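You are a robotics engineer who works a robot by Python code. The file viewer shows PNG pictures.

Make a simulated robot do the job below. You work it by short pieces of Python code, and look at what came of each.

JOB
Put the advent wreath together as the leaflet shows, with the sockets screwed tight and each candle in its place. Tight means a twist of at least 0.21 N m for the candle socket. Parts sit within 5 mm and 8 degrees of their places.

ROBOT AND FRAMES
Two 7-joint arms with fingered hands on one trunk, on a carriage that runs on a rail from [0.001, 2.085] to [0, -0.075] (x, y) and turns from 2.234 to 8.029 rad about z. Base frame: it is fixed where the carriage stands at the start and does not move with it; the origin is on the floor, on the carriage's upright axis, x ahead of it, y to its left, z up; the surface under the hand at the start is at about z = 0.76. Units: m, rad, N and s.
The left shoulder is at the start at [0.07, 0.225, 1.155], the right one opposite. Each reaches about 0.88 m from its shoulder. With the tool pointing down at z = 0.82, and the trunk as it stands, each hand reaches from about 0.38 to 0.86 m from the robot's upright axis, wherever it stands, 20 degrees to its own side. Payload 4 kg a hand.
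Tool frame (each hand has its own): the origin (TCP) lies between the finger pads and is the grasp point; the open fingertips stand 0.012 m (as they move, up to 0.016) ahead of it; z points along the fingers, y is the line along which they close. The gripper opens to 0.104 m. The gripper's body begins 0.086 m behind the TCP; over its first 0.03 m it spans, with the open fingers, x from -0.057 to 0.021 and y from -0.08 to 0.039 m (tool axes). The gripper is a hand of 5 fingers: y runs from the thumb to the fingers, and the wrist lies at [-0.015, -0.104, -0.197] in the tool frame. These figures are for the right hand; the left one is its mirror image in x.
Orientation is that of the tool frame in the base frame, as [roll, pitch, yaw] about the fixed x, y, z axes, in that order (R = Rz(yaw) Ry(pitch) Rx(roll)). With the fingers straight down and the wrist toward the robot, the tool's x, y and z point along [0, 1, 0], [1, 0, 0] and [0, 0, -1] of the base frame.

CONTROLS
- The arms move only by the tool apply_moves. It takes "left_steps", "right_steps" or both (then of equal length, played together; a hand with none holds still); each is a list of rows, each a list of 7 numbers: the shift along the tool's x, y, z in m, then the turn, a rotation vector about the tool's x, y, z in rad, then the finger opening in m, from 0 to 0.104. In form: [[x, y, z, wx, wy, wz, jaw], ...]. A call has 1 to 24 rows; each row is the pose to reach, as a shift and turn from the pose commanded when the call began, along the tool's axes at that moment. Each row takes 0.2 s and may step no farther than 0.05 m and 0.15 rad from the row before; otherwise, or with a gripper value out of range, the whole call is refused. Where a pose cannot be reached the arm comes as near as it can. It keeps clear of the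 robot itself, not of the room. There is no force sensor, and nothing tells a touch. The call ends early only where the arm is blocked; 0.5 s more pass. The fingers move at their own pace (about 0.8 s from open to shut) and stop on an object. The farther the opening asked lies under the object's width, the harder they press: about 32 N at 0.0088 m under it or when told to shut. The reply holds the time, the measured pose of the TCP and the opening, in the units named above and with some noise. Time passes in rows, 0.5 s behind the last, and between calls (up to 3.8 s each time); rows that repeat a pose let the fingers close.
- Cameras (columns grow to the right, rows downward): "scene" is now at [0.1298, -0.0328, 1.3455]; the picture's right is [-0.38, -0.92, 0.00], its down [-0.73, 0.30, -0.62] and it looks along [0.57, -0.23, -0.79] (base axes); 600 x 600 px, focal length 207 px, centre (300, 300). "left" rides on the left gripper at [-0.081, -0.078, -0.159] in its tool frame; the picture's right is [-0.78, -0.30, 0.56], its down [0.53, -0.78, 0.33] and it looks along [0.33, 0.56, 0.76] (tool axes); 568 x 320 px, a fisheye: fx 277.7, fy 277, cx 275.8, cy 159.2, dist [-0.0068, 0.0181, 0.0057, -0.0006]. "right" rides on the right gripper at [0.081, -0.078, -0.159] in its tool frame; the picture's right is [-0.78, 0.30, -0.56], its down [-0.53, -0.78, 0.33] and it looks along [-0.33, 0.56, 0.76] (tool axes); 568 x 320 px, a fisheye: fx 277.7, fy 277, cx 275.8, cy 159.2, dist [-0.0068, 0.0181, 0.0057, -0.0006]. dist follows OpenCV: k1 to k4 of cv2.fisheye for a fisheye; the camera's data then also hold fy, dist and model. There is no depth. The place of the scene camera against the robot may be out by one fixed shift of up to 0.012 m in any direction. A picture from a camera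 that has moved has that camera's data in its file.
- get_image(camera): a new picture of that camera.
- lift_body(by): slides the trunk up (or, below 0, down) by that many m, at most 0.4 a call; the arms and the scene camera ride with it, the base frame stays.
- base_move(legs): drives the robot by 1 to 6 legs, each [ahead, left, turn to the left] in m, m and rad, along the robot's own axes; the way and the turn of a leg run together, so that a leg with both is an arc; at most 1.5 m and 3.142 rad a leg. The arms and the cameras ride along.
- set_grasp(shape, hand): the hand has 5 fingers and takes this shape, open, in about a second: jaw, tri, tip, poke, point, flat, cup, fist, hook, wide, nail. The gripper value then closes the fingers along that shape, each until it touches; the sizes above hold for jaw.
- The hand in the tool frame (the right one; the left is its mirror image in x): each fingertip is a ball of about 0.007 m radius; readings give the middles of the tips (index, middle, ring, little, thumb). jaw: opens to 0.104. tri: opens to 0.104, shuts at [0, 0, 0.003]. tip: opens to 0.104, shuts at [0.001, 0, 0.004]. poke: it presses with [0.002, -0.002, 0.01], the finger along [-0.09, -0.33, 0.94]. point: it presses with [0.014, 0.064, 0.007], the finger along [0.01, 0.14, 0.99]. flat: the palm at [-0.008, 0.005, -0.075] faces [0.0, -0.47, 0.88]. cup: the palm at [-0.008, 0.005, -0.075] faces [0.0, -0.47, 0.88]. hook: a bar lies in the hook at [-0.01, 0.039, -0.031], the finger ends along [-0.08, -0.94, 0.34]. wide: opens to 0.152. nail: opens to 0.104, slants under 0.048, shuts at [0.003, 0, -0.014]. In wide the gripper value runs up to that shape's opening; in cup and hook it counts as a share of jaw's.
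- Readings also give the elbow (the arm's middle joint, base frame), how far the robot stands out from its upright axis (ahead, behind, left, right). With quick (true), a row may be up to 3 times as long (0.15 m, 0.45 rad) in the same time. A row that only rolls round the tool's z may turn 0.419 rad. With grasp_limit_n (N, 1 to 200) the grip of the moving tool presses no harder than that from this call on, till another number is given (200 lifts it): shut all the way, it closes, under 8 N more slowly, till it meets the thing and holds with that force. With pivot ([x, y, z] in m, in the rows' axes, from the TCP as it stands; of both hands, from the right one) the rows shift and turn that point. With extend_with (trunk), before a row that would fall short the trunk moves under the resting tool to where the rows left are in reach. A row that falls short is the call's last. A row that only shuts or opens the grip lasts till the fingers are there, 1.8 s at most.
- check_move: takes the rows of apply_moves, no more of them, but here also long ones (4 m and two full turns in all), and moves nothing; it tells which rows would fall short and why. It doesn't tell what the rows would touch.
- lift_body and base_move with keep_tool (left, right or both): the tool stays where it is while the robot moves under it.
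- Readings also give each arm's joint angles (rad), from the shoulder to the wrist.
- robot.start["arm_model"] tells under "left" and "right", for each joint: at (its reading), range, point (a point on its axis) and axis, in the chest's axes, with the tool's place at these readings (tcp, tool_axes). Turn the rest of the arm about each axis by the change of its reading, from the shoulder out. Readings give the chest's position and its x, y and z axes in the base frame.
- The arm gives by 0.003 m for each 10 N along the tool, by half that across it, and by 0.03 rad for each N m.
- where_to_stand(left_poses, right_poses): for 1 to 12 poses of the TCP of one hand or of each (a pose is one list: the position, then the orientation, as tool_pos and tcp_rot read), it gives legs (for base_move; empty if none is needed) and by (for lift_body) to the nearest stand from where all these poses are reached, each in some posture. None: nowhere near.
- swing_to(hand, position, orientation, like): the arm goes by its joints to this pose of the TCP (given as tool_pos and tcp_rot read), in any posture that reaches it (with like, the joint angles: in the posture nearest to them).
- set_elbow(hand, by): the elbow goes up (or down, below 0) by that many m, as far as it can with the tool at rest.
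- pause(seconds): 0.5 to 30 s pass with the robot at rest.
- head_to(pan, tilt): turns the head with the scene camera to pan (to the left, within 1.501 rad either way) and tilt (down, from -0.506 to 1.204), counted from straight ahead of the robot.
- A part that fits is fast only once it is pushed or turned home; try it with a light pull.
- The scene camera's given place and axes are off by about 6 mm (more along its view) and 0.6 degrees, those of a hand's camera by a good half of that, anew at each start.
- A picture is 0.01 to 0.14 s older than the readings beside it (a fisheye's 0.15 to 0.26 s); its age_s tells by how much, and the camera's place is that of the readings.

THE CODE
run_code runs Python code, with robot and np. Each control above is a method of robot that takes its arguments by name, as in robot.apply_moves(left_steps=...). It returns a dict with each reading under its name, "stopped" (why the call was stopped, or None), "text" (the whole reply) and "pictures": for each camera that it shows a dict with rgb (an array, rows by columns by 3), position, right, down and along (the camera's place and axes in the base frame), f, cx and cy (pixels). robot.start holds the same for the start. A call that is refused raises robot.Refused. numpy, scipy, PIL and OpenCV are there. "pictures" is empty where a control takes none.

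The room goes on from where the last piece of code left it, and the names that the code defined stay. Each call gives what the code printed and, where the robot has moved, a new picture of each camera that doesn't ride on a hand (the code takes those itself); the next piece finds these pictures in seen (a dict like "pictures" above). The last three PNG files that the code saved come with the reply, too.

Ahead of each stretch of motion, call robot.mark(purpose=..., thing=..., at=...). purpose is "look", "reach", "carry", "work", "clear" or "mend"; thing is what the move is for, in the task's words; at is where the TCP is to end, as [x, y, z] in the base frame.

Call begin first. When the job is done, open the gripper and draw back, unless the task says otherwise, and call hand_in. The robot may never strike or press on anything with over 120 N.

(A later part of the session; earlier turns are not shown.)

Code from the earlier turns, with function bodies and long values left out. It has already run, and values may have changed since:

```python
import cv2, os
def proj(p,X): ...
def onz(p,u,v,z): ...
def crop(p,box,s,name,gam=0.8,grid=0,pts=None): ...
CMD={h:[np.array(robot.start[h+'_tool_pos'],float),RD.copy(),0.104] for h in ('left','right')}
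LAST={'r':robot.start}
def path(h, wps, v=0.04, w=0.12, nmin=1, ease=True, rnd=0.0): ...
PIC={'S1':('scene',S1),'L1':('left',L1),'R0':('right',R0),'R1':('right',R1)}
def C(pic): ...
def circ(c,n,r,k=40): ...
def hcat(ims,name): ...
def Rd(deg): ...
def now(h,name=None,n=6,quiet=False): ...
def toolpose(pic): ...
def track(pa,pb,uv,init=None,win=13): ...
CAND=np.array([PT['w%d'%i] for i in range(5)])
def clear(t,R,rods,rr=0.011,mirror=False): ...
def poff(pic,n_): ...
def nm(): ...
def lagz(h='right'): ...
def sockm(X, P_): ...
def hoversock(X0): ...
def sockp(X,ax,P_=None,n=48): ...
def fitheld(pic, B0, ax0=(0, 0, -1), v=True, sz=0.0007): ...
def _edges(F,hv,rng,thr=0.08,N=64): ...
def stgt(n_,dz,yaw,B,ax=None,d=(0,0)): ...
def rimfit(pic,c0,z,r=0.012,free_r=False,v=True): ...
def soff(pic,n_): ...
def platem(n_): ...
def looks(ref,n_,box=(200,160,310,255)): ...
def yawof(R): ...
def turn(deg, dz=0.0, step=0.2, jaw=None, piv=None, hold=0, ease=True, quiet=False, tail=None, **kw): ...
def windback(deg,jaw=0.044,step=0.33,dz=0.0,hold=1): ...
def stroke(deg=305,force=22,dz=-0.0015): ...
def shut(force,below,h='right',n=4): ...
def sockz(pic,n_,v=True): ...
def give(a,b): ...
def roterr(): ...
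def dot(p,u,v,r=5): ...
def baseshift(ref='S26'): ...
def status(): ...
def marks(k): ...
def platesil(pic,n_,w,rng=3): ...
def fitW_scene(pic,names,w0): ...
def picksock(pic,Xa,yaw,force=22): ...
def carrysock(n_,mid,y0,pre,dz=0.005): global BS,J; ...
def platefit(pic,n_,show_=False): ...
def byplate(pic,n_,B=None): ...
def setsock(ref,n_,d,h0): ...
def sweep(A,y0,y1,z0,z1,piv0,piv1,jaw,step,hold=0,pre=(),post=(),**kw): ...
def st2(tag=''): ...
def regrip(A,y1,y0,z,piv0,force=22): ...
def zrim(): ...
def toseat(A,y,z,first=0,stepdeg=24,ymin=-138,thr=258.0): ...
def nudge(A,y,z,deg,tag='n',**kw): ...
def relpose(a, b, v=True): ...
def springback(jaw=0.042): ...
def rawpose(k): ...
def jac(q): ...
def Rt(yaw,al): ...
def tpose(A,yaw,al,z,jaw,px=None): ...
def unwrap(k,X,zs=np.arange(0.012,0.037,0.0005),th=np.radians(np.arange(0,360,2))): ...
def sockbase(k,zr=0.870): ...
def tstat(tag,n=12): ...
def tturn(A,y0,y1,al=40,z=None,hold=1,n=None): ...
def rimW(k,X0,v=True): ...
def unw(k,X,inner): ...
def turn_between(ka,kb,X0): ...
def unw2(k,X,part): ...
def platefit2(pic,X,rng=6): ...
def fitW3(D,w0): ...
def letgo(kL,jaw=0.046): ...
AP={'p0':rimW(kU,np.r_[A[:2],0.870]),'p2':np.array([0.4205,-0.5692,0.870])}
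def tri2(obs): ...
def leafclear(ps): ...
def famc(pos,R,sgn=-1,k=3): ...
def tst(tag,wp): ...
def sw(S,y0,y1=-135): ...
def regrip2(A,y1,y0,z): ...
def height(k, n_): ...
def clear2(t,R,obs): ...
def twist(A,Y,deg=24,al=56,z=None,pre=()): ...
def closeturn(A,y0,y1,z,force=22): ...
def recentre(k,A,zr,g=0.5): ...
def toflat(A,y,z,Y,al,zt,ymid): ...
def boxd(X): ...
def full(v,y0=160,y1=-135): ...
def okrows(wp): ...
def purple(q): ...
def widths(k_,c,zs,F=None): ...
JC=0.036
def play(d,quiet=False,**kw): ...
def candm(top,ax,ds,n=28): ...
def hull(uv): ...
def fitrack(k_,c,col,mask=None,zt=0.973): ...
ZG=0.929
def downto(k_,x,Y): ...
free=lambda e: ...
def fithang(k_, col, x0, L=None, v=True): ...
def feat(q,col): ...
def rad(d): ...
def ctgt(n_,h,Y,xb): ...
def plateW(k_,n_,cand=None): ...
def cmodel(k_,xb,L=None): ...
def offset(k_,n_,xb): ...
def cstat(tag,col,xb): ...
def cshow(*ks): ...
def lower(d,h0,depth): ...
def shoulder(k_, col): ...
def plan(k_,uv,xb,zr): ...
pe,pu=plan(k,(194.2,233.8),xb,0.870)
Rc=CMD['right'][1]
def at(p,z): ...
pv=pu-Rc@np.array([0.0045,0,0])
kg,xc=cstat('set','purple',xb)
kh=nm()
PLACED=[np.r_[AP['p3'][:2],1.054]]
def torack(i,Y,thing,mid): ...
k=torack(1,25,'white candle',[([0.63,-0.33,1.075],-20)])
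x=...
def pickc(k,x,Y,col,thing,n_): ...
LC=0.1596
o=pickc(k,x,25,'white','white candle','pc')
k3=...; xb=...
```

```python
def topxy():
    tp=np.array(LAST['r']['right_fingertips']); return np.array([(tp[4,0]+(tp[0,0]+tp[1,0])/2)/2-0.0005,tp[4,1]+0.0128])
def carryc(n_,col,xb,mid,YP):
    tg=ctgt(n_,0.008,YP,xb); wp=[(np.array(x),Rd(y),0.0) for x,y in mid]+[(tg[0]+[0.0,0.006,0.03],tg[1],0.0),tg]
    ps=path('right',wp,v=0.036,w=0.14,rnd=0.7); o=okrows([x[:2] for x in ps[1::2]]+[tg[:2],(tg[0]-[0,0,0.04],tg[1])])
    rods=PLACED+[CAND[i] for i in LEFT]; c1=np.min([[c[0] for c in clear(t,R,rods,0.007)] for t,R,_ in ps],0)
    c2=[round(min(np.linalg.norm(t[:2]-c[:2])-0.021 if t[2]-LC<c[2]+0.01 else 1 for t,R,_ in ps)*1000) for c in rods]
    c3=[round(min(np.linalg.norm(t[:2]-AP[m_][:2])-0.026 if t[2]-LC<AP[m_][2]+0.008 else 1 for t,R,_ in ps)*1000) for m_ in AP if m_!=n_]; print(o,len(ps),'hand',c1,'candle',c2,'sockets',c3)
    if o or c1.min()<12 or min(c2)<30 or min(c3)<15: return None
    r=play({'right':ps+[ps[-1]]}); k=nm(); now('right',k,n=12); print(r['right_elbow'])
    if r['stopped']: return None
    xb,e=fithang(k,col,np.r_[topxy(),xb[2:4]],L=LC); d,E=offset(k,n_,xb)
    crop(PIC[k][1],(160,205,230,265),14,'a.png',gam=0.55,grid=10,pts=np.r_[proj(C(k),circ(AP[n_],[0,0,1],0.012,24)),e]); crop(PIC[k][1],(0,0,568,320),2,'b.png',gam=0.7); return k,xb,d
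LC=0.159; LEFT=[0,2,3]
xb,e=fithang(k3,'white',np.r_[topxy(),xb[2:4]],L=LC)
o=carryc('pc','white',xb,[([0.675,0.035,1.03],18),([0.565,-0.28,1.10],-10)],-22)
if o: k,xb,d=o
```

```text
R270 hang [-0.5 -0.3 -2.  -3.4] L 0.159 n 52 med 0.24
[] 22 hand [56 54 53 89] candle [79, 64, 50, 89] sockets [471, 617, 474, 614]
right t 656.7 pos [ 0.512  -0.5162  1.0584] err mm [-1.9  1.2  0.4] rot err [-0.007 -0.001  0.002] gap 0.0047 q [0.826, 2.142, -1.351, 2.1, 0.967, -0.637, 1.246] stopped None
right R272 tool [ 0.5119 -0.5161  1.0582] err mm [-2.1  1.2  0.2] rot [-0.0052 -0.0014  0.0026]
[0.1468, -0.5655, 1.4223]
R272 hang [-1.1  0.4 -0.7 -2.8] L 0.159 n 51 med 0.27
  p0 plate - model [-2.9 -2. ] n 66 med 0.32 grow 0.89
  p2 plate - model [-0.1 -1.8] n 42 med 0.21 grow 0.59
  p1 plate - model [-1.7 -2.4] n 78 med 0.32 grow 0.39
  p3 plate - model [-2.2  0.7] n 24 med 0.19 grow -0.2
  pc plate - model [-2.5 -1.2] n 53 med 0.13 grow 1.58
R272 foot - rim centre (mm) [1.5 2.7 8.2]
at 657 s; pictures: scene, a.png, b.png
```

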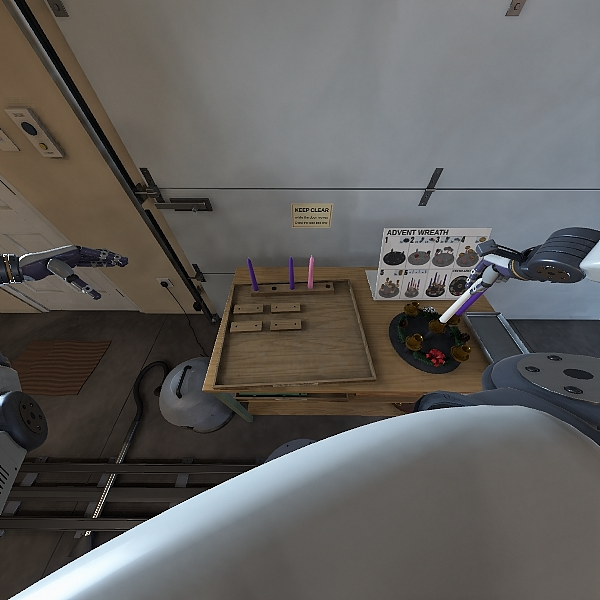

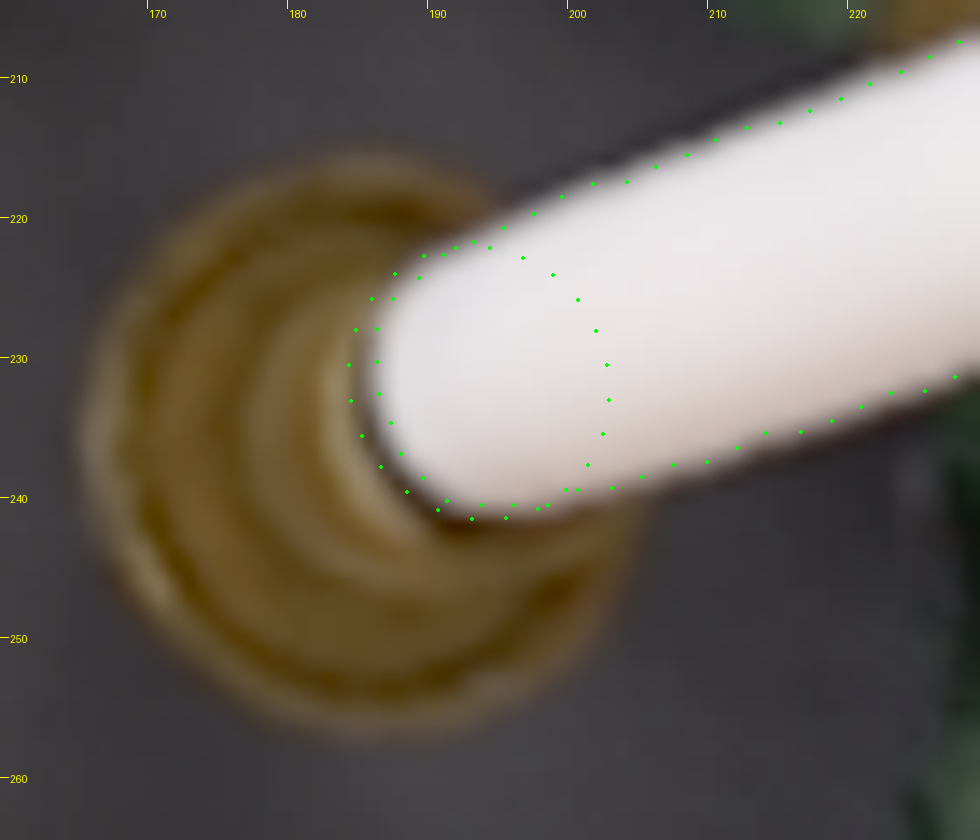

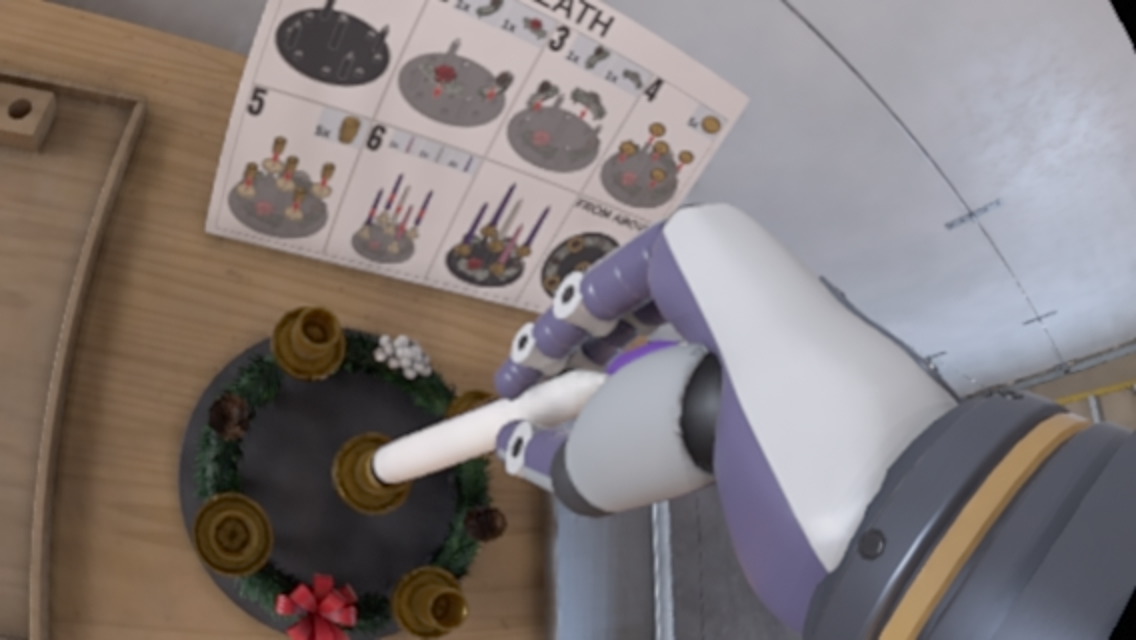

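```python
pe,pu=plan(k,(194.5,233.8),xb,0.891); Rc=CMD['right'][1]; z0=CMD['right'][0][2]; col='white'
play({'right':[at(pe,z0-0.003),at(pe,z0-0.007),at(pe,z0-0.011),at(pe,z0-0.014),at(pe,z0-0.014)]},quiet=True); k1,x1=cstat('in',col,xb); KS=[k1]
if lagz()<0.0015 and np.abs(x1[2:4]-xb[2:4]).max()<0.003:
    robot.mark(purpose='work',thing='white candle',at=[float(AP['pc'][0]),float(AP['pc'][1]),1.028])
    play({'right':[at((pe+pu)/2,1.039),at(pu,1.035),at(pu,1.032),at(pu,1.032)]},grasp_limit_n=18,quiet=True); kc,xc=cstat('a',col,xb); KS.append(kc)
    for z_ in (1.027,1.022,1.017):
        play({'right':[at(pu,z_)]*2},quiet=True); kc,xc=cstat('b',col,xb); KS.append(kc)
        if abs(xc[0]-xb[0])>0.004: break
hcat([crop(PIC[x][1],(240,170,320,240),5,None,gam=0.9,grid=10) for x in KS[-4:]],'a.png')
hcat([crop(PIC[x][1],(160,205,220,260),6,None,gam=0.55,grid=10) for x in KS[-4:]],'b.png')
```

```text
rim [ 0.5077 -0.519   0.891 ] enter shift [-1.6 -2.4 -0. ] upright shift [-4.1 -1.7 -0. ]
in R273 t 657.8 z 1.044 lag [-0.4  1.1  0. ] foot z 0.885 hang [-0.9  0.2 -0.5 -2.9] gap 0.0047 tips [[9.0, 7.0, 4.0], [-9.0, 11.0, 4.0], [-1.0, -12.0, 3.0]] None
a R274 t 660.0 z 1.0321 lag [-0.5 -0.1  0.1] foot z 0.8731 hang [-1.   0.2 -2.8  1.8] gap 0.0045 tips [[9.0, 7.0, 4.0], [-9.0, 11.0, 4.0], [-1.0, -11.0, 3.0]] None
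b R275 t 660.9 z 1.0294 lag [0.4 0.8 2.4] foot z 0.8704 hang [-1.   0.2 -4.3  2.3] gap 0.0053 tips [[9.0, 6.0, 5.0], [-8.0, 11.0, 4.0], [-1.0, -11.0, 3.0]] None
b R276 t 661.6 z 1.0289 lag [0.3 0.  6.9] foot z 0.8699 hang [-1.1  0.1 -4.7  1.5] gap 0.0052 tips [[8.0, 7.0, 4.0], [-10.0, 10.0, 3.0], [-2.0, -12.0, 3.0]] None
b R277 t 662.5 z 1.0288 lag [ 0.6  0.2 11.8] foot z 0.8698 hang [-1.1  0.  -4.6  1.8] gap 0.0052 tips [[9.0, 6.0, 4.0], [-8.0, 12.0, 3.0], [-1.0, -12.0, 2.0]] None
at 662 s; pictures: scene, a.png, b.png
```

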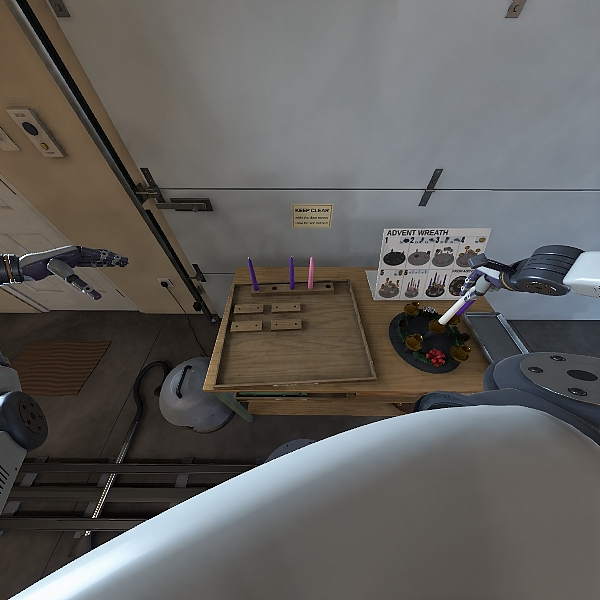

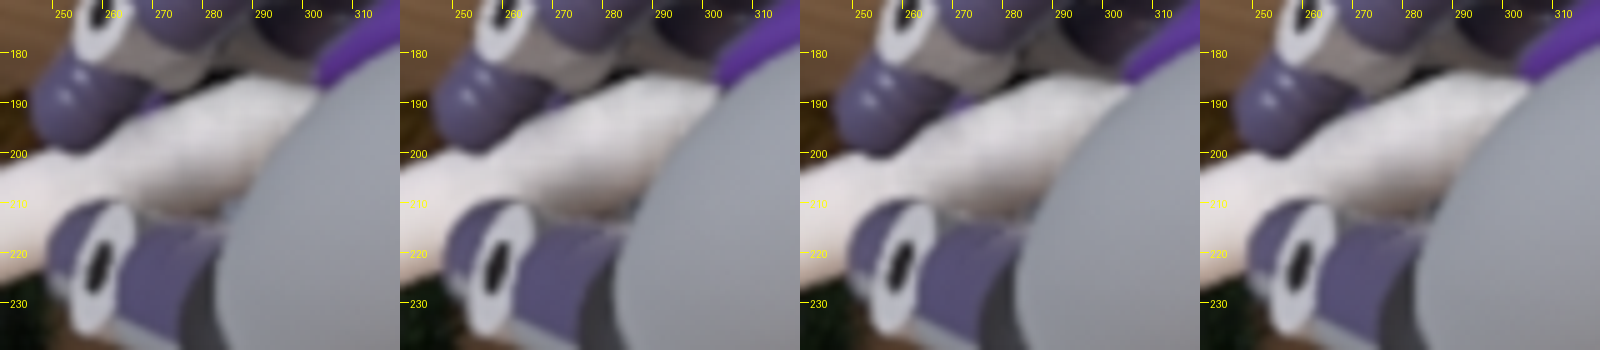

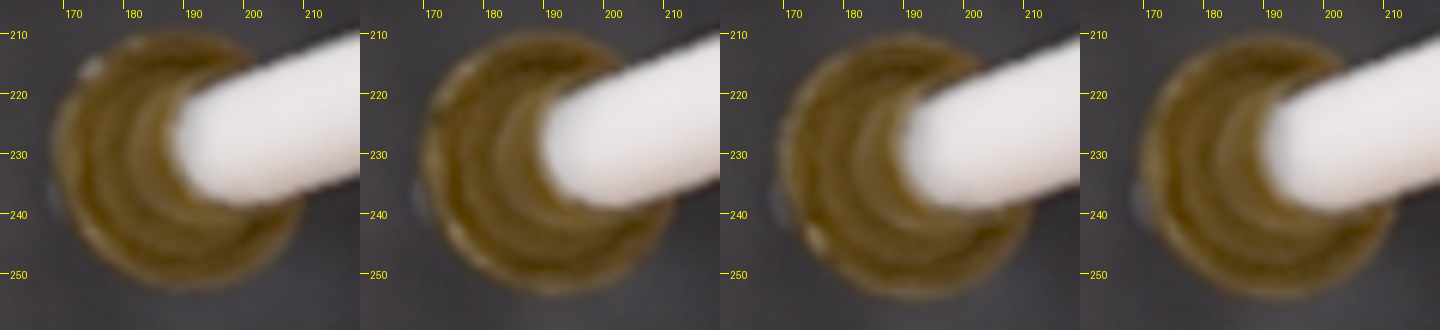

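```python
play({'right':[at(pu,1.024),at(pu,1.0295),at(pu,1.0295)]},quiet=True)
play({'right':[at(pu,1.0295)]*3},grasp_limit_n=1,quiet=True); ke,xc=cstat('ease',col,xb)
play({'right':[at(pu,1.0325),at(pu,1.0355),at(pu,1.0355)]},quiet=True); kf,xc=cstat('pull',col,xb)
hcat([crop(PIC[x][1],(245,170,315,235),7,None,gam=0.9,grid=10) for x in (KS[-1],ke,kf)],'a.png')
```

```text
ease R278 t 664.3 z 1.0301 lag [0.1 0.  0.6] foot z 0.8711 hang [-1.   0.1 -4.   3.5] gap 0.0059 tips [[10.0, 7.0, 4.0], [-9.0, 11.0, 4.0], [-2.0, -13.0, 3.0]] None
pull R279 t 665.0 z 1.0352 lag [ 0.   0.2 -0.3] foot z 0.8762 hang [-1.1 -0.4 -3.2  3.3] gap 0.0045 tips [[9.0, 7.0, 5.0], [-9.0, 12.0, 4.0], [-1.0, -14.0, 4.0]] None
at 665 s; pictures: scene, a.png
```

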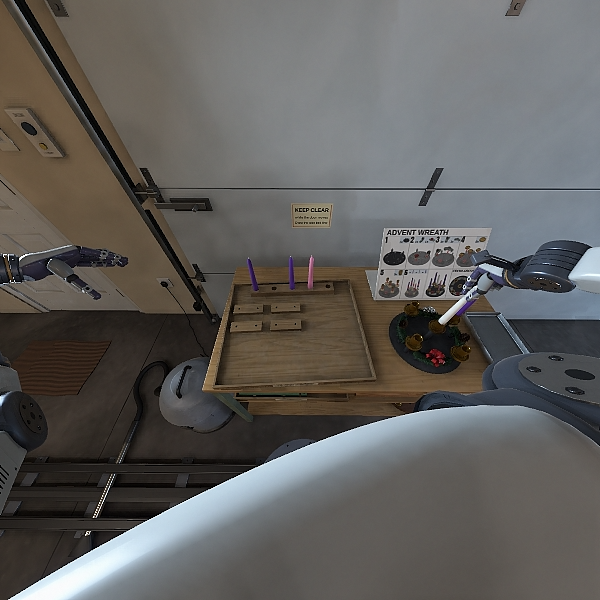

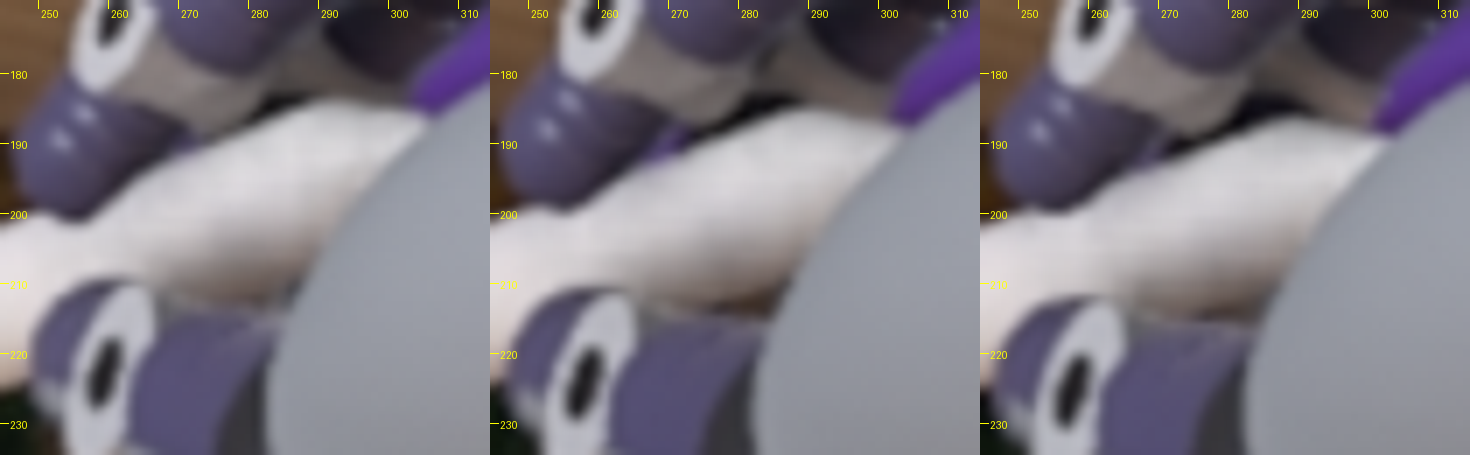

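```python
def edgev(k_,us,v0,v1,sgn=1):
    I=np.asarray(PIC[k_][1]['rgb'],float).mean(2); o=[]
    for u in us:
        v=I[v0:v1,u]; g=sgn*np.convolve(v,[1,0,-1],'same'); g[0]=g[-1]=0; j=g.argmax(); o.append(v0+j+0.5*(g[j-1]-g[j+1])/(g[j-1]-2*g[j]+g[j+1]))
    return np.array(o)
def corner(k_):
    u1=np.arange(293,300); u2=np.arange(275,284); a=np.polyfit(u1,edgev(k_,u1,178,194),1); b=np.polyfit(u2,edgev(k_,u2,180,198),1)
    c=np.polyval(a,296); s=np.polyval(b,279); u=(c-0.2*296-s-0.45*279)/(-0.45-0.2); return round(c,2),round(s,2),round(u,2)
for k_ in ['R272','R273','R274','R275','R276','R277','R278','R279']: print(k_,round(toolpose(k_)[0][2],4),corner(k_))
x=relpose('R278','R279'); x=relpose('R274','R278'); x=relpose('R274','R277')
kl=nm(); now('left',kl,n=16); crop(PIC[kl][1],(470,60,568,215),6,'a.png',gam=0.7,grid=10)
```

```text
R272 1.0582 (np.float64(185.55), np.float64(187.99), np.float64(287.99))
R273 1.044 (np.float64(185.49), np.float64(188.04), np.float64(288.16))
R274 1.0321 (np.float64(186.03), np.float64(188.55), np.float64(288.11))
R275 1.0294 (np.float64(185.43), np.float64(188.37), np.float64(288.75))
R276 1.0289 (np.float64(185.14), np.float64(189.05), np.float64(290.25))
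R277 1.0288 (np.float64(184.66), np.float64(188.66), np.float64(290.39))
R278 1.0301 (np.float64(186.49), np.float64(188.62), np.float64(287.51))
R279 1.0352 (np.float64(188.16), np.float64(189.92), np.float64(286.95))
R278 -> R279 n 183 tool shift mm [-0.13 -1.41 -2.54] rot mrad [-5.3 -0.2 -0.6] sd [0.1 0.  0.1 0.1 0.3 0.1]
R274 -> R278 n 168 tool shift mm [0.46 1.18 2.84] rot mrad [ 9.6  2.6 -0.6] sd [0.1 0.  0.1 0.1 0.2 0.1]
R274 -> R277 n 170 tool shift mm [1.24 2.33 3.25] rot mrad [ 0.5  0.5 -1. ] sd [0.2 0.1 0.2 0.3 0.7 0.3]
left R280 tool [0.5016 0.4378 1.1092] err mm [ 0.7 -0.8 -0.8] rot [-0.0005 -0.0021  0.0006]
at 665 s; pictures: a.png
```

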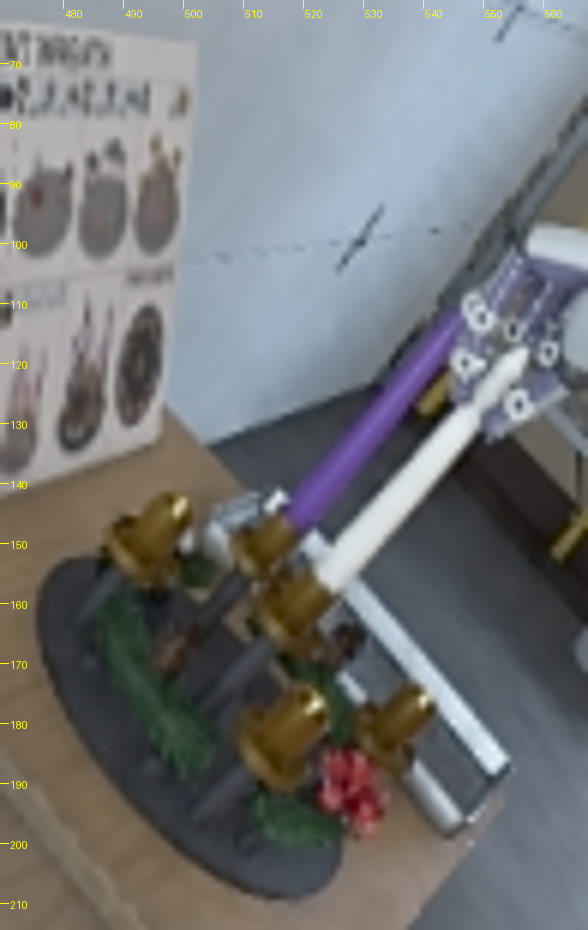

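```python
LAST['r']=robot.pause(seconds=0.6); kg,xc=cstat('rest',col,xb); print(corner(kg)); x=relpose('R278',kg); x=relpose('R279',kg)
def motion(a,b,box,zpl):
    pa,pb=PIC[a][1],PIC[b][1]; G=np.asarray(pa['rgb'],np.float32).mean(2); m=np.zeros(G.shape,np.uint8); m[box[1]:box[3],box[0]:box[2]]=1
    G2=np.clip(G/(cv2.GaussianBlur(G,(0,0),4)+4)*110,0,255).astype(np.uint8); uv=cv2.goodFeaturesToTrack(G2,60,0.03,4,mask=m,blockSize=5)[:,0]; o,ok,_=track(pa,pb,uv,uv,15); return uv[ok],o[ok]
for nme,box in (('berries',(186,165,218,190)),('bow',(138,286,180,316)),('coneL',(103,195,126,222)),('p1',(98,246,136,288)),('tray',(0,35,75,110)),('leaflet foot',(105,90,250,135))):
    uv,o=motion('R278',kg,box,0); print(nme,len(uv),np.median(o-uv,0).round(2))
q=C('R278'); 
for nme,u,v,zz in (('berries',200,178,0.82),('bow',160,300,0.825),('coneL',115,208,0.83),('p1',117,267,0.84),('tray',50,60,0.785),('leaflet foot',175,115,0.78)):
    X=onz(q,u,v,zz); print(nme,'per 5 mm of rise',(proj(q,X-[0,0,0.005])-proj(q,X)).round(2))
```

```text
rest R281 t 665.6 z 1.0351 lag [ 0.   0.1 -0.4] foot z 0.8761 hang [-1.1 -1.  -2.   3.3] gap 0.0045 tips [[9.0, 7.0, 5.0], [-9.0, 12.0, 4.0], [-1.0, -14.0, 4.0]] None
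(np.float64(188.45), np.float64(190.08), np.float64(286.74))
R278 -> R281 n 181 tool shift mm [-0.18 -2.12 -4.04] rot mrad [-8.3 -0.1 -0.1] sd [0.1 0.1 0.2 0.2 0.5 0.2]
R279 -> R281 n 201 tool shift mm [-0.14 -0.69 -1.48] rot mrad [-2.9  0.3  0.4] sd [0.1 0.  0.1 0.1 0.2 0.1]
berries 9 [-0.98  0.82]
bow 20 [-0.87 -0.55]
coneL 16 [0.02 0.77]
p1 26 [-0.33 -0.29]
tray 12 [0.43 1.69]
leaflet foot 48 [-1.02  1.33]
berries per 5 mm of rise [-1.12  0.9 ]
bow per 5 mm of rise [-0.73 -0.53]
coneL per 5 mm of rise [-0.14  0.65]
p1 per 5 mm of rise [-0.16 -0.14]
tray per 5 mm of rise [0.24 1.85]
leaflet foot per 5 mm of rise [-0.77  1.33]
at 666 s; pictures: scene
```

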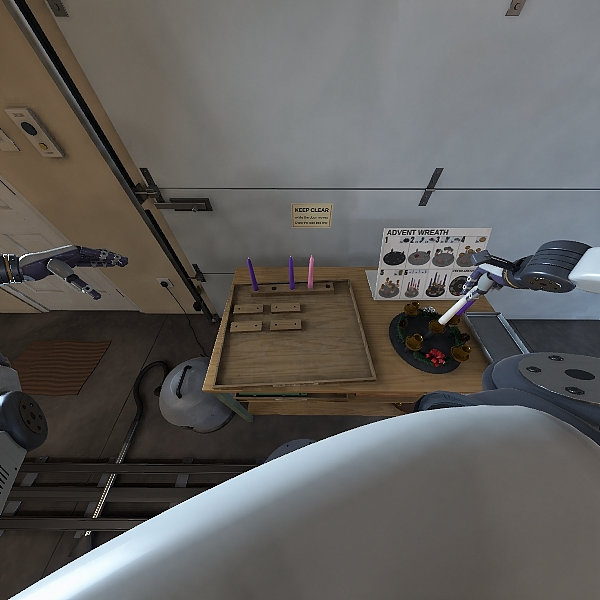

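```python
robot.mark(purpose='carry',thing='white candle',at=[float(AP['pc'][0]),float(AP['pc'][1]),1.029])
play({'right':[at(pu,1.032),at(pu,1.0285),at(pu,1.0265),at(pu,1.0265)]},grasp_limit_n=8,quiet=True); kg,xc=cstat('set',col,xb)
def opencandle(thing,z):
    p,Rc,_=CMD['right']; robot.mark(purpose='clear',thing=thing,at=[float(p[0]),float(p[1]),float(z+0.078)])
    play({'right':[(np.r_[p[:2],z],Rc,JC)]},grasp_limit_n=10,quiet=True); kh=nm(); now('right',kh,n=6,quiet=True); return kh
kh=opencandle('white candle',1.029); crop(PIC[kh][1],(160,160,320,270),5,'b.png',gam=0.7,grid=10)
PLACED.append(np.r_[AP['pc'][:2],1.075]); print(LAST['r']['right_finger_gap'])
k=torack(2,20,'purple candle',[([0.60,-0.30,1.09],-20)])
if k:
    x,e=fitrack(k,CAND[2],'purple'); crop(PIC[k][1],(150,170,290,270),6,'a.png',gam=0.65,grid=10,pts=e); print(x-CAND[2][:2])
    kl=nm(); now('left',kl,n=16); crop(PIC[kl][1],(284,0,568,240),4,'c.png',gam=0.7,grid=20)
```

```text
set R282 t 666.7 z 1.0292 lag [0.9 0.8 2.7] foot z 0.8702 hang [-1.3 -0.1  3.1 -5.4] gap 0.0066 tips [[10.0, 6.0, 4.0], [-9.0, 11.0, 3.0], [-1.0, -12.0, 4.0]] None
0.0119
placed [103  41] []
right t 670.5 pos [ 0.5997 -0.3003  1.0905] err mm [-0.3 -0.3  0.5] rot err [-0.003  0.002 -0.005] gap 0.0366 q [0.759, 1.463, -0.764, 2.147, 0.869, -1.491, 1.393] stopped None
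[0.3153, -0.5389, 1.276]
[]
right t 673.1 pos [ 0.746  -0.0053  0.9962] err mm [ 0.3  0.  -0.8] rot err [-0.002 -0.003  0.   ] gap 0.0366 q [1.044, 0.571, -1.002, 1.304, 0.693, -1.161, 0.663] stopped None
right R285 tool [ 0.7454 -0.0052  0.9957] err mm [-0.3  0.1 -1.3] rot [-0.0025 -0.0015  0.    ]
[0.454, -0.3035, 1.1652]
R285 candle [ 0.7473 -0.0051] n 80 med 0.28 mean 0.31
[0.0016 0.0002]
left R286 tool [0.502  0.4384 1.1093] err mm [ 1.1 -0.2 -0.7] rot [-0.0003 -0.0022  0.0007]
at 673 s; pictures: scene, b.png, a.png, c.png
```

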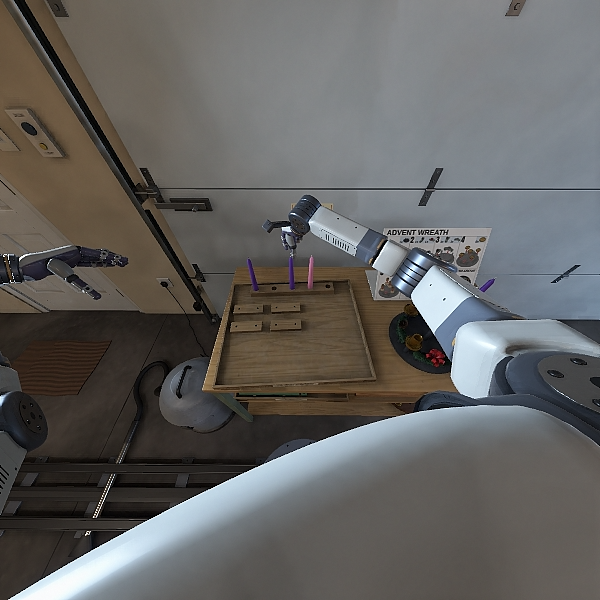

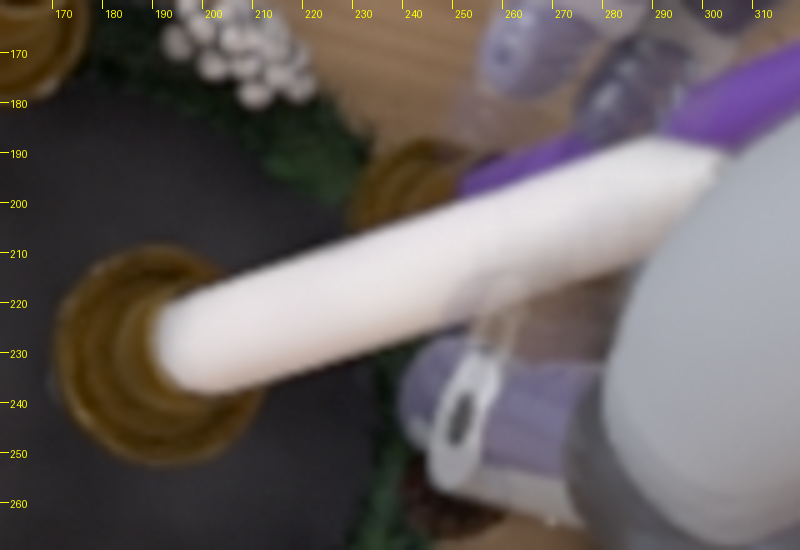

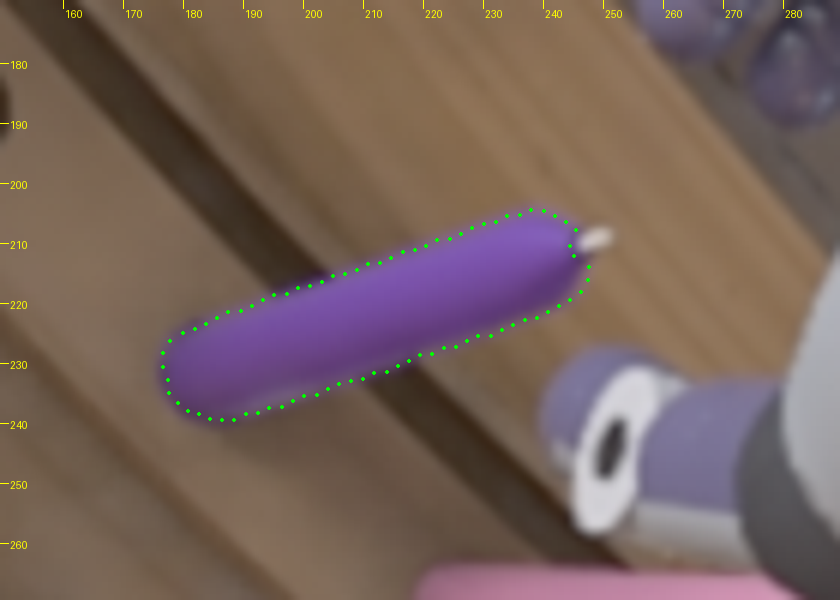

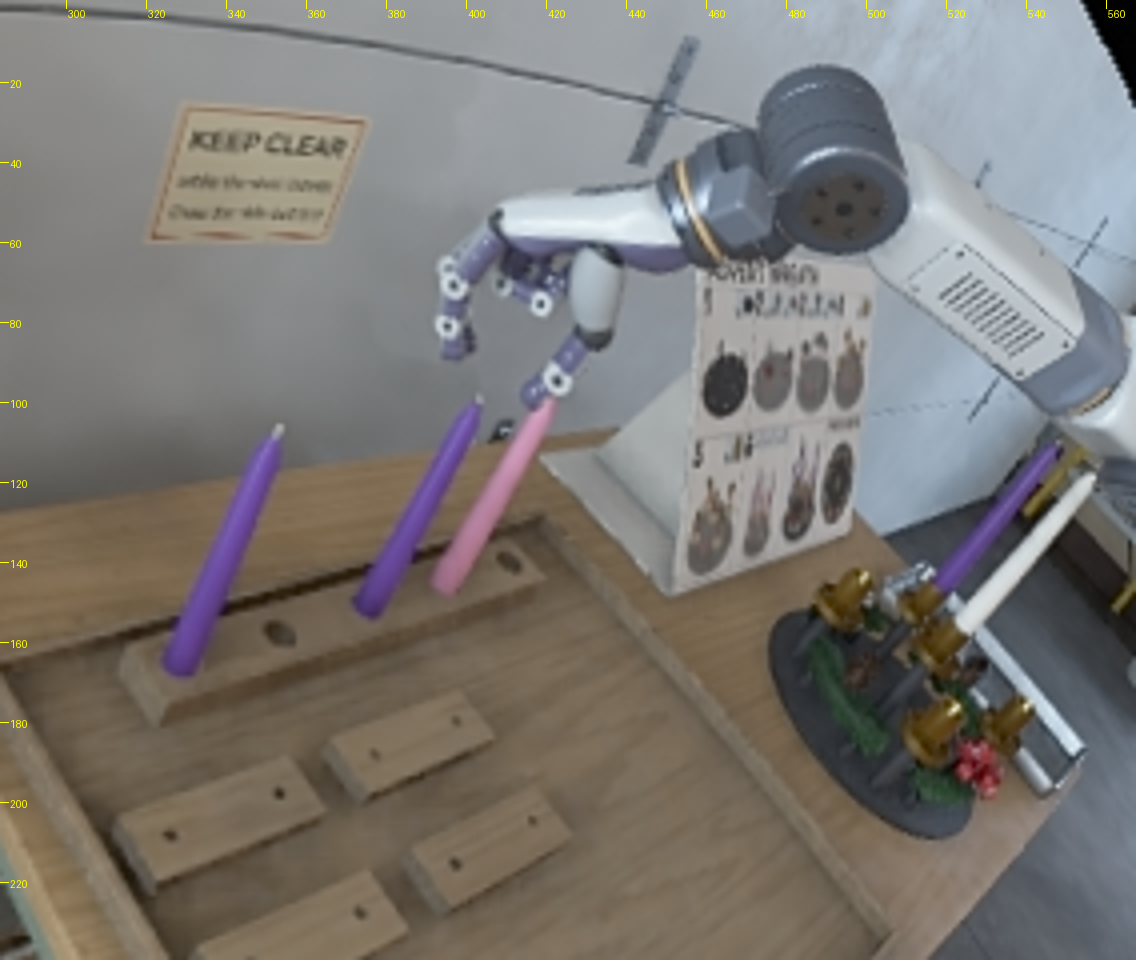

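```python
x=np.array([0.7465,-0.0052]); col='purple'
o=pickc(k,x,20,col,'purple candle','p0')
if o:
    k1,k2,k3,la,lb,xb,e=o; LEFT=[0,3]; LC=toolpose(k2)[0][2]-0.7703; print(LC)
    xb,e=fithang(k3,col,np.r_[topxy(),xb[2:4]],L=LC)
    if np.abs(xb[2:4]).max()<0.015:
        o=carryc('p0',col,xb,[([0.675,-0.035,1.025],14),([0.615,-0.28,1.07],-8)],-20)
        if o: k,xb,d=o
    else: crop(PIC[k3][1],(170,150,320,280),5,'a.png',gam=0.65,grid=10,pts=e)
```

```text
right t 674.7 pos [ 0.7472 -0.0057  0.9303] err mm [ 0.4 -0.2  1.3] rot err [ 0.001 -0.001 -0.001] gap 0.0366 q [0.974, 0.534, -1.044, 1.197, 0.646, -1.018, 0.675] stopped None
right R287 tool [ 0.7475 -0.0047  0.9299] err mm [0.8 0.8 0.9] rot [ 0.0004 -0.0008 -0.0003]
R287 candle [ 0.746  -0.0047] n 57 med 0.44 mean 0.23
in tool [ 0.6 -1.4 -0. ]
grip 0.0063 [[0.0096, 0.0096, 0.0043], [-0.0093, 0.0097, 0.0038]] [0.0001, -0.012, 0.0032]
right R290 tool [ 0.7459 -0.0053  0.9743] err mm [-0.8  0.   0.3] rot [ 0.0016 -0.0002 -0.0016]
R290 hang [ 4.9 -3.7  4.7 -3. ] L 0.159 n 61 med 0.24
0.1599706473897915
R290 hang [ 0.5  0.9  4.8 -3. ] L 0.1599706473897915 n 57 med 0.26
[] 18 hand [ 89  54 134  55] candle [118, 79, 144, 53] sockets [177, 121, 113, 74]
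right t 683.1 pos [ 0.6006 -0.474   1.038 ] err mm [0.9 0.  0. ] rot err [0.001 0.001 0.001] gap 0.006 q [0.646, 1.864, -1.082, 1.92, 0.972, -0.761, 1.251] stopped None
right R292 tool [ 0.5993 -0.4739  1.0381] err mm [-0.4  0.1  0.1] rot [0.0017 0.0005 0.0016]
[0.2355, -0.5647, 1.3747]
R292 hang [ 0.2  2.5  6.9 -4.8] L 0.1599706473897915 n 56 med 0.27
  p0 plate - model [-3.7 -2.7] n 65 med 0.36 grow 0.59
  pc plate - model [-2.3 -3.6] n 45 med 0.14 grow 1.43
R292 foot - rim centre (mm) [2.  5.8 8.1]
at 683 s; pictures: scene, a.png, b.png
```

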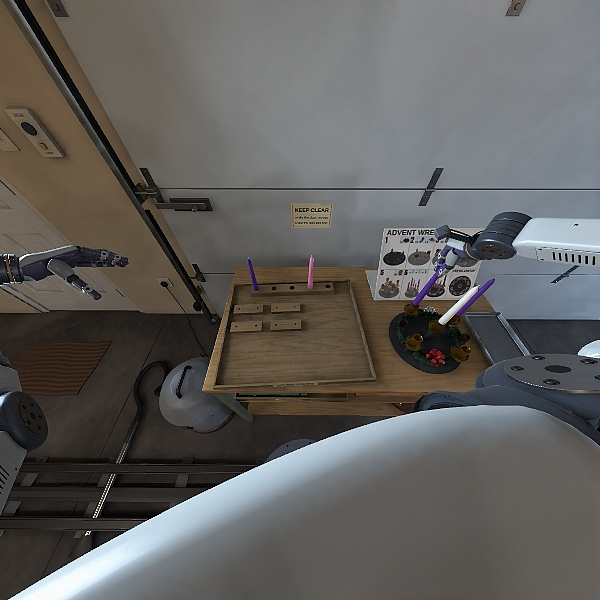

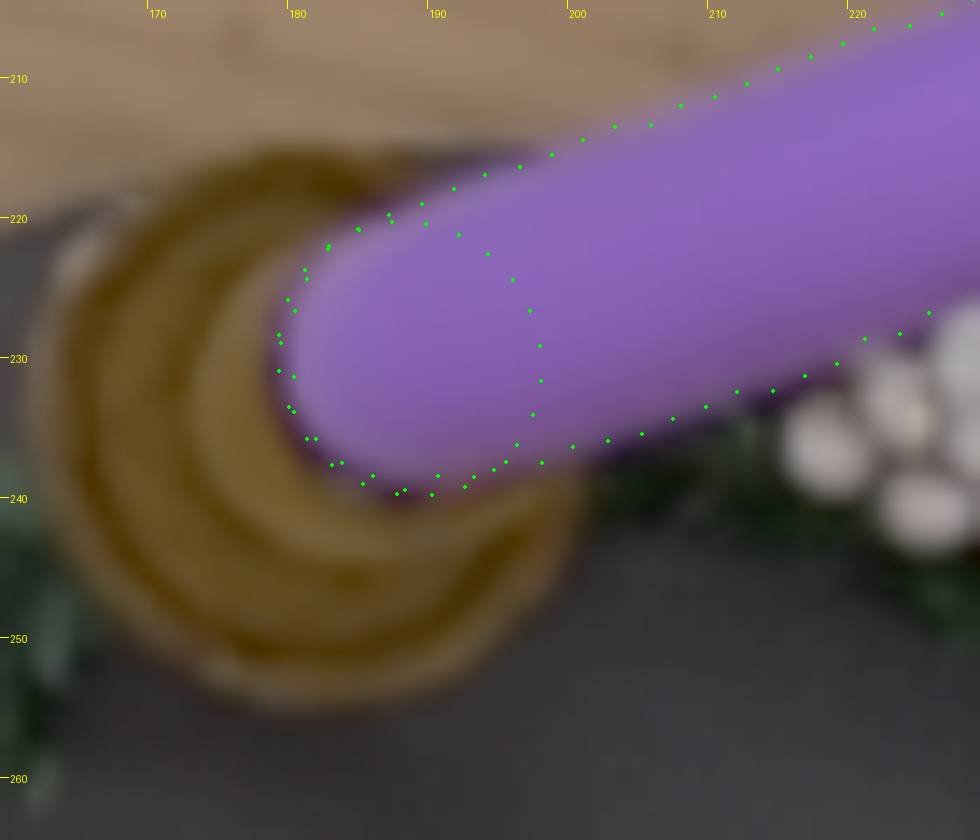

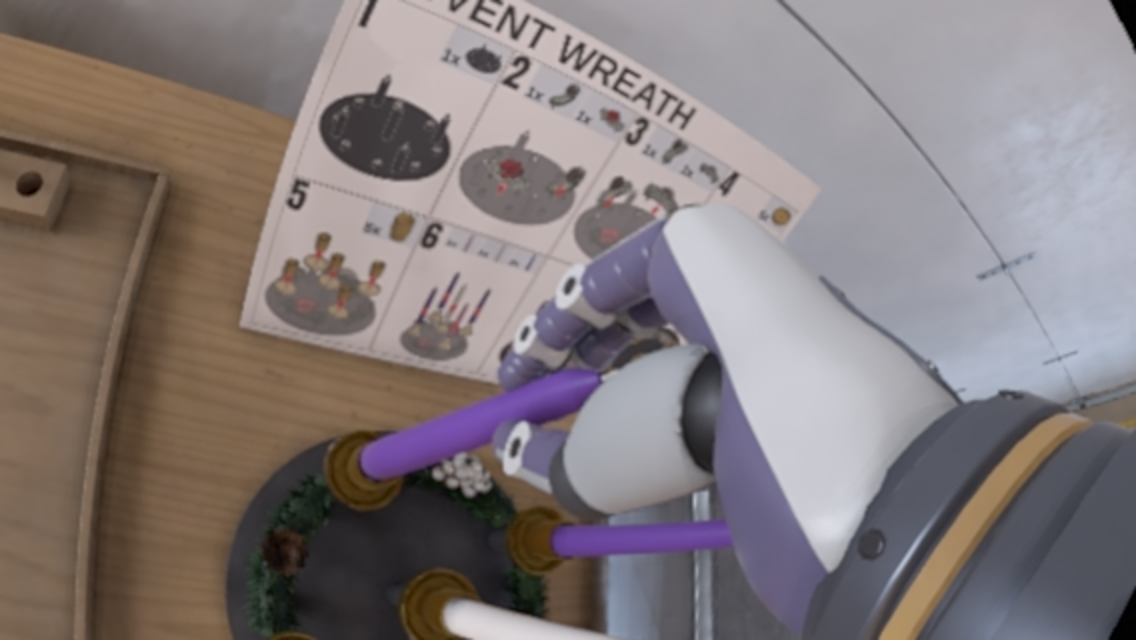

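```python
def insert(k,uv,xb,n_,col,thing):
    global Rc,pu
    zr=AP[n_][2]; pe,pu=plan(k,uv,xb,zr); Rc=CMD['right'][1]; z0=CMD['right'][0][2]; zs=zr-0.021+LC
    play({'right':[at(pe,z0-0.002),at(pe,z0-0.005),at(pe,z0-0.010),at(pe,z0-0.014),at(pe,z0-0.014)]},quiet=True); k1,x1=cstat('in',col,xb)
    if lagz()>0.0018 or np.abs(x1[2:4]-xb[2:4]).max()>0.003:
        hcat([crop(PIC[x][1],(160,165,310,265),5,None,gam=0.6,grid=10) for x in (k,k1)],'a.png'); print('CHECK'); return None
    robot.mark(purpose='work',thing=thing,at=[float(AP[n_][0]),float(AP[n_][1]),float(zs)])
    play({'right':[at(pe*0.6+pu*0.4,zs+0.011),at(pe*0.2+pu*0.8,zs+0.006),at(pu,zs+0.002),at(pu,zs-0.002),at(pu,zs-0.0055),at(pu,zs-0.0055)]},grasp_limit_n=14,quiet=True); k2,x2=cstat('home',col,xb)
    hcat([crop(PIC[x][1],(160,165,310,265),5,None,gam=0.6,grid=10) for x in (k1,k2)],'a.png'); return zs
zs=insert(k,(190.5,233.0),xb,'p0',col,'purple candle')
```

```text
rim [ 0.5952 -0.4709  0.87  ] enter shift [-1.8 -5.3 -0. ] upright shift [-6.5  3.7 -0. ]
in R293 t 684.3 z 1.0319 lag [-0.   0.8  7.9] foot z 0.8719 hang [ 0.2  2.5  5.6 -6.7] gap 0.0067 tips [[10.0, 10.0, 4.0], [-8.0, 9.0, 4.0], [0.0, -12.0, 3.0]] None
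CHECK
at 684 s; pictures: scene, a.png
```

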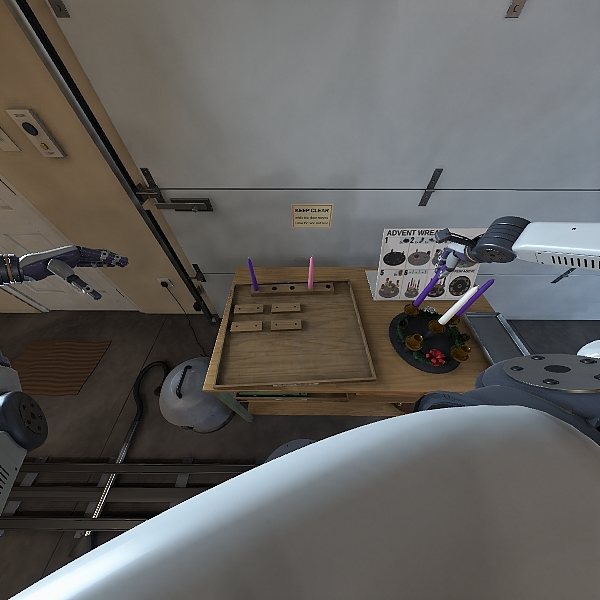

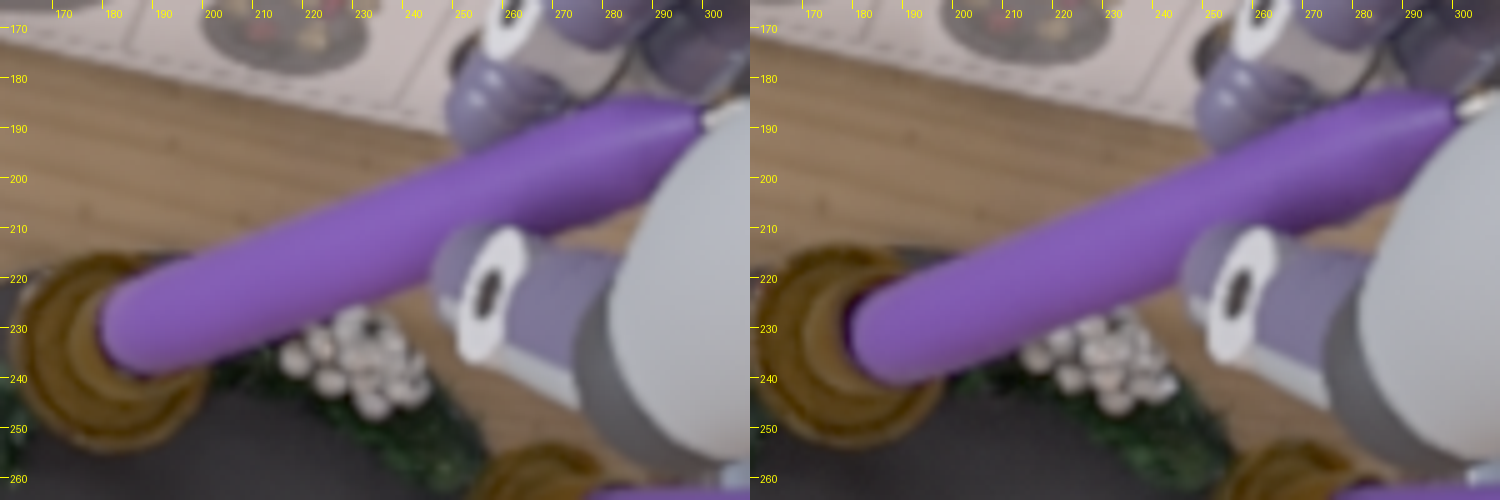

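```python
robot.mark(purpose='mend',thing='purple candle',at=[float(AP['p0'][0]),float(AP['p0'][1]),1.011])
p,Rc,_=CMD['right']; play({'right':[at(p,1.030),at(p,1.0345),at(p,1.0345),at(p,1.0345)]},quiet=True); k=nm(); now('right',k,n=12); xb,e=fithang(k,col,np.r_[topxy(),xb[2:4]],L=LC); d,E=offset(k,'p0',xb)
crop(PIC[k][1],(155,205,225,265),14,'a.png',gam=0.55,grid=10,pts=e)
```

```text
right R294 tool [ 0.5969 -0.4783  1.035 ] err mm [-0.9  1.   0.5] rot [ 0.0015 -0.0027  0.0019]
R294 hang [ 1.   1.2  6.3 -5.7] L 0.1599706473897915 n 57 med 0.26
  p0 plate - model [-1.4 -2.7] n 60 med 0.41 grow 0.53
  pc plate - model [-1.8 -2.5] n 31 med 0.13 grow 1.4
R294 foot - rim centre (mm) [-2.8  0.9  5.1]
at 685 s; pictures: scene, a.png
```

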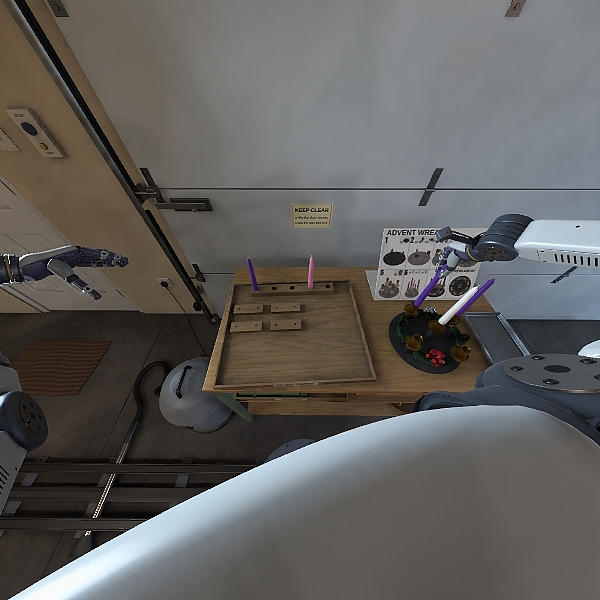

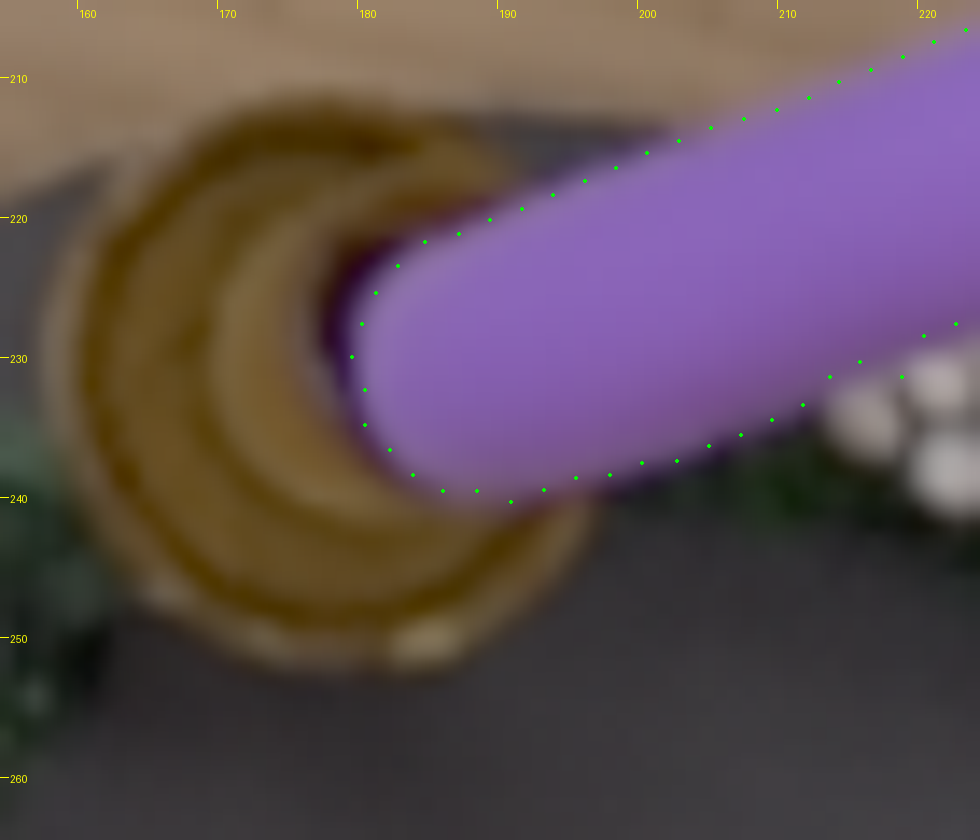

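```python
pe,pu=plan(k,(186.3,228.9),xb,0.8722); Rc=CMD['right'][1]
play({'right':[at(pe,1.0345),at(pe,1.0335),at(pe,1.031),at(pe,1.0285),at(pe,1.0285)]},quiet=True); k1,x1=cstat('in',col,xb)
def home(pe,pu,zs,n_,thing,k1):
    robot.mark(purpose='work',thing=thing,at=[float(AP[n_][0]),float(AP[n_][1]),float(zs)])
    play({'right':[at(pe*0.8+pu*0.2,zs+0.014),at(pe*0.45+pu*0.55,zs+0.010),at(pe*0.1+pu*0.9,zs+0.006),at(pu,zs+0.002),at(pu,zs-0.002),at(pu,zs-0.0055),at(pu,zs-0.0055)]},grasp_limit_n=14,quiet=True); k2,x2=cstat('home',col,xb)
    hcat([crop(PIC[x][1],(160,165,310,265),5,None,gam=0.6,grid=10) for x in (k1,k2)],'a.png'); return k2
if lagz()<0.002: k2=home(pe,pu,1.0105,'p0','purple candle',k1)
else: hcat([crop(PIC[x][1],(160,165,310,265),5,None,gam=0.6,grid=10) for x in (k,k1)],'a.png')
```

```text
rim [ 0.5968 -0.4681  0.8722] enter shift [ 2.7  2.1 -0. ] upright shift [-1.6  9.7 -0. ]
in R295 t 686.3 z 1.0288 lag [0.2 0.8 0.3] foot z 0.8688 hang [ 1.1  1.4  6.2 -5.9] gap 0.006 tips [[10.0, 10.0, 4.0], [-8.0, 9.0, 4.0], [0.0, -12.0, 3.0]] None
home R296 t 687.8 z 1.0086 lag [ 1.2 -0.5  3.6] foot z 0.8486 hang [ 0.8  1.   4.1 -2.9] gap 0.0068 tips [[8.0, 11.0, 4.0], [-9.0, 8.0, 4.0], [1.0, -13.0, 3.0]] None
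at 688 s; pictures: scene, a.png
```

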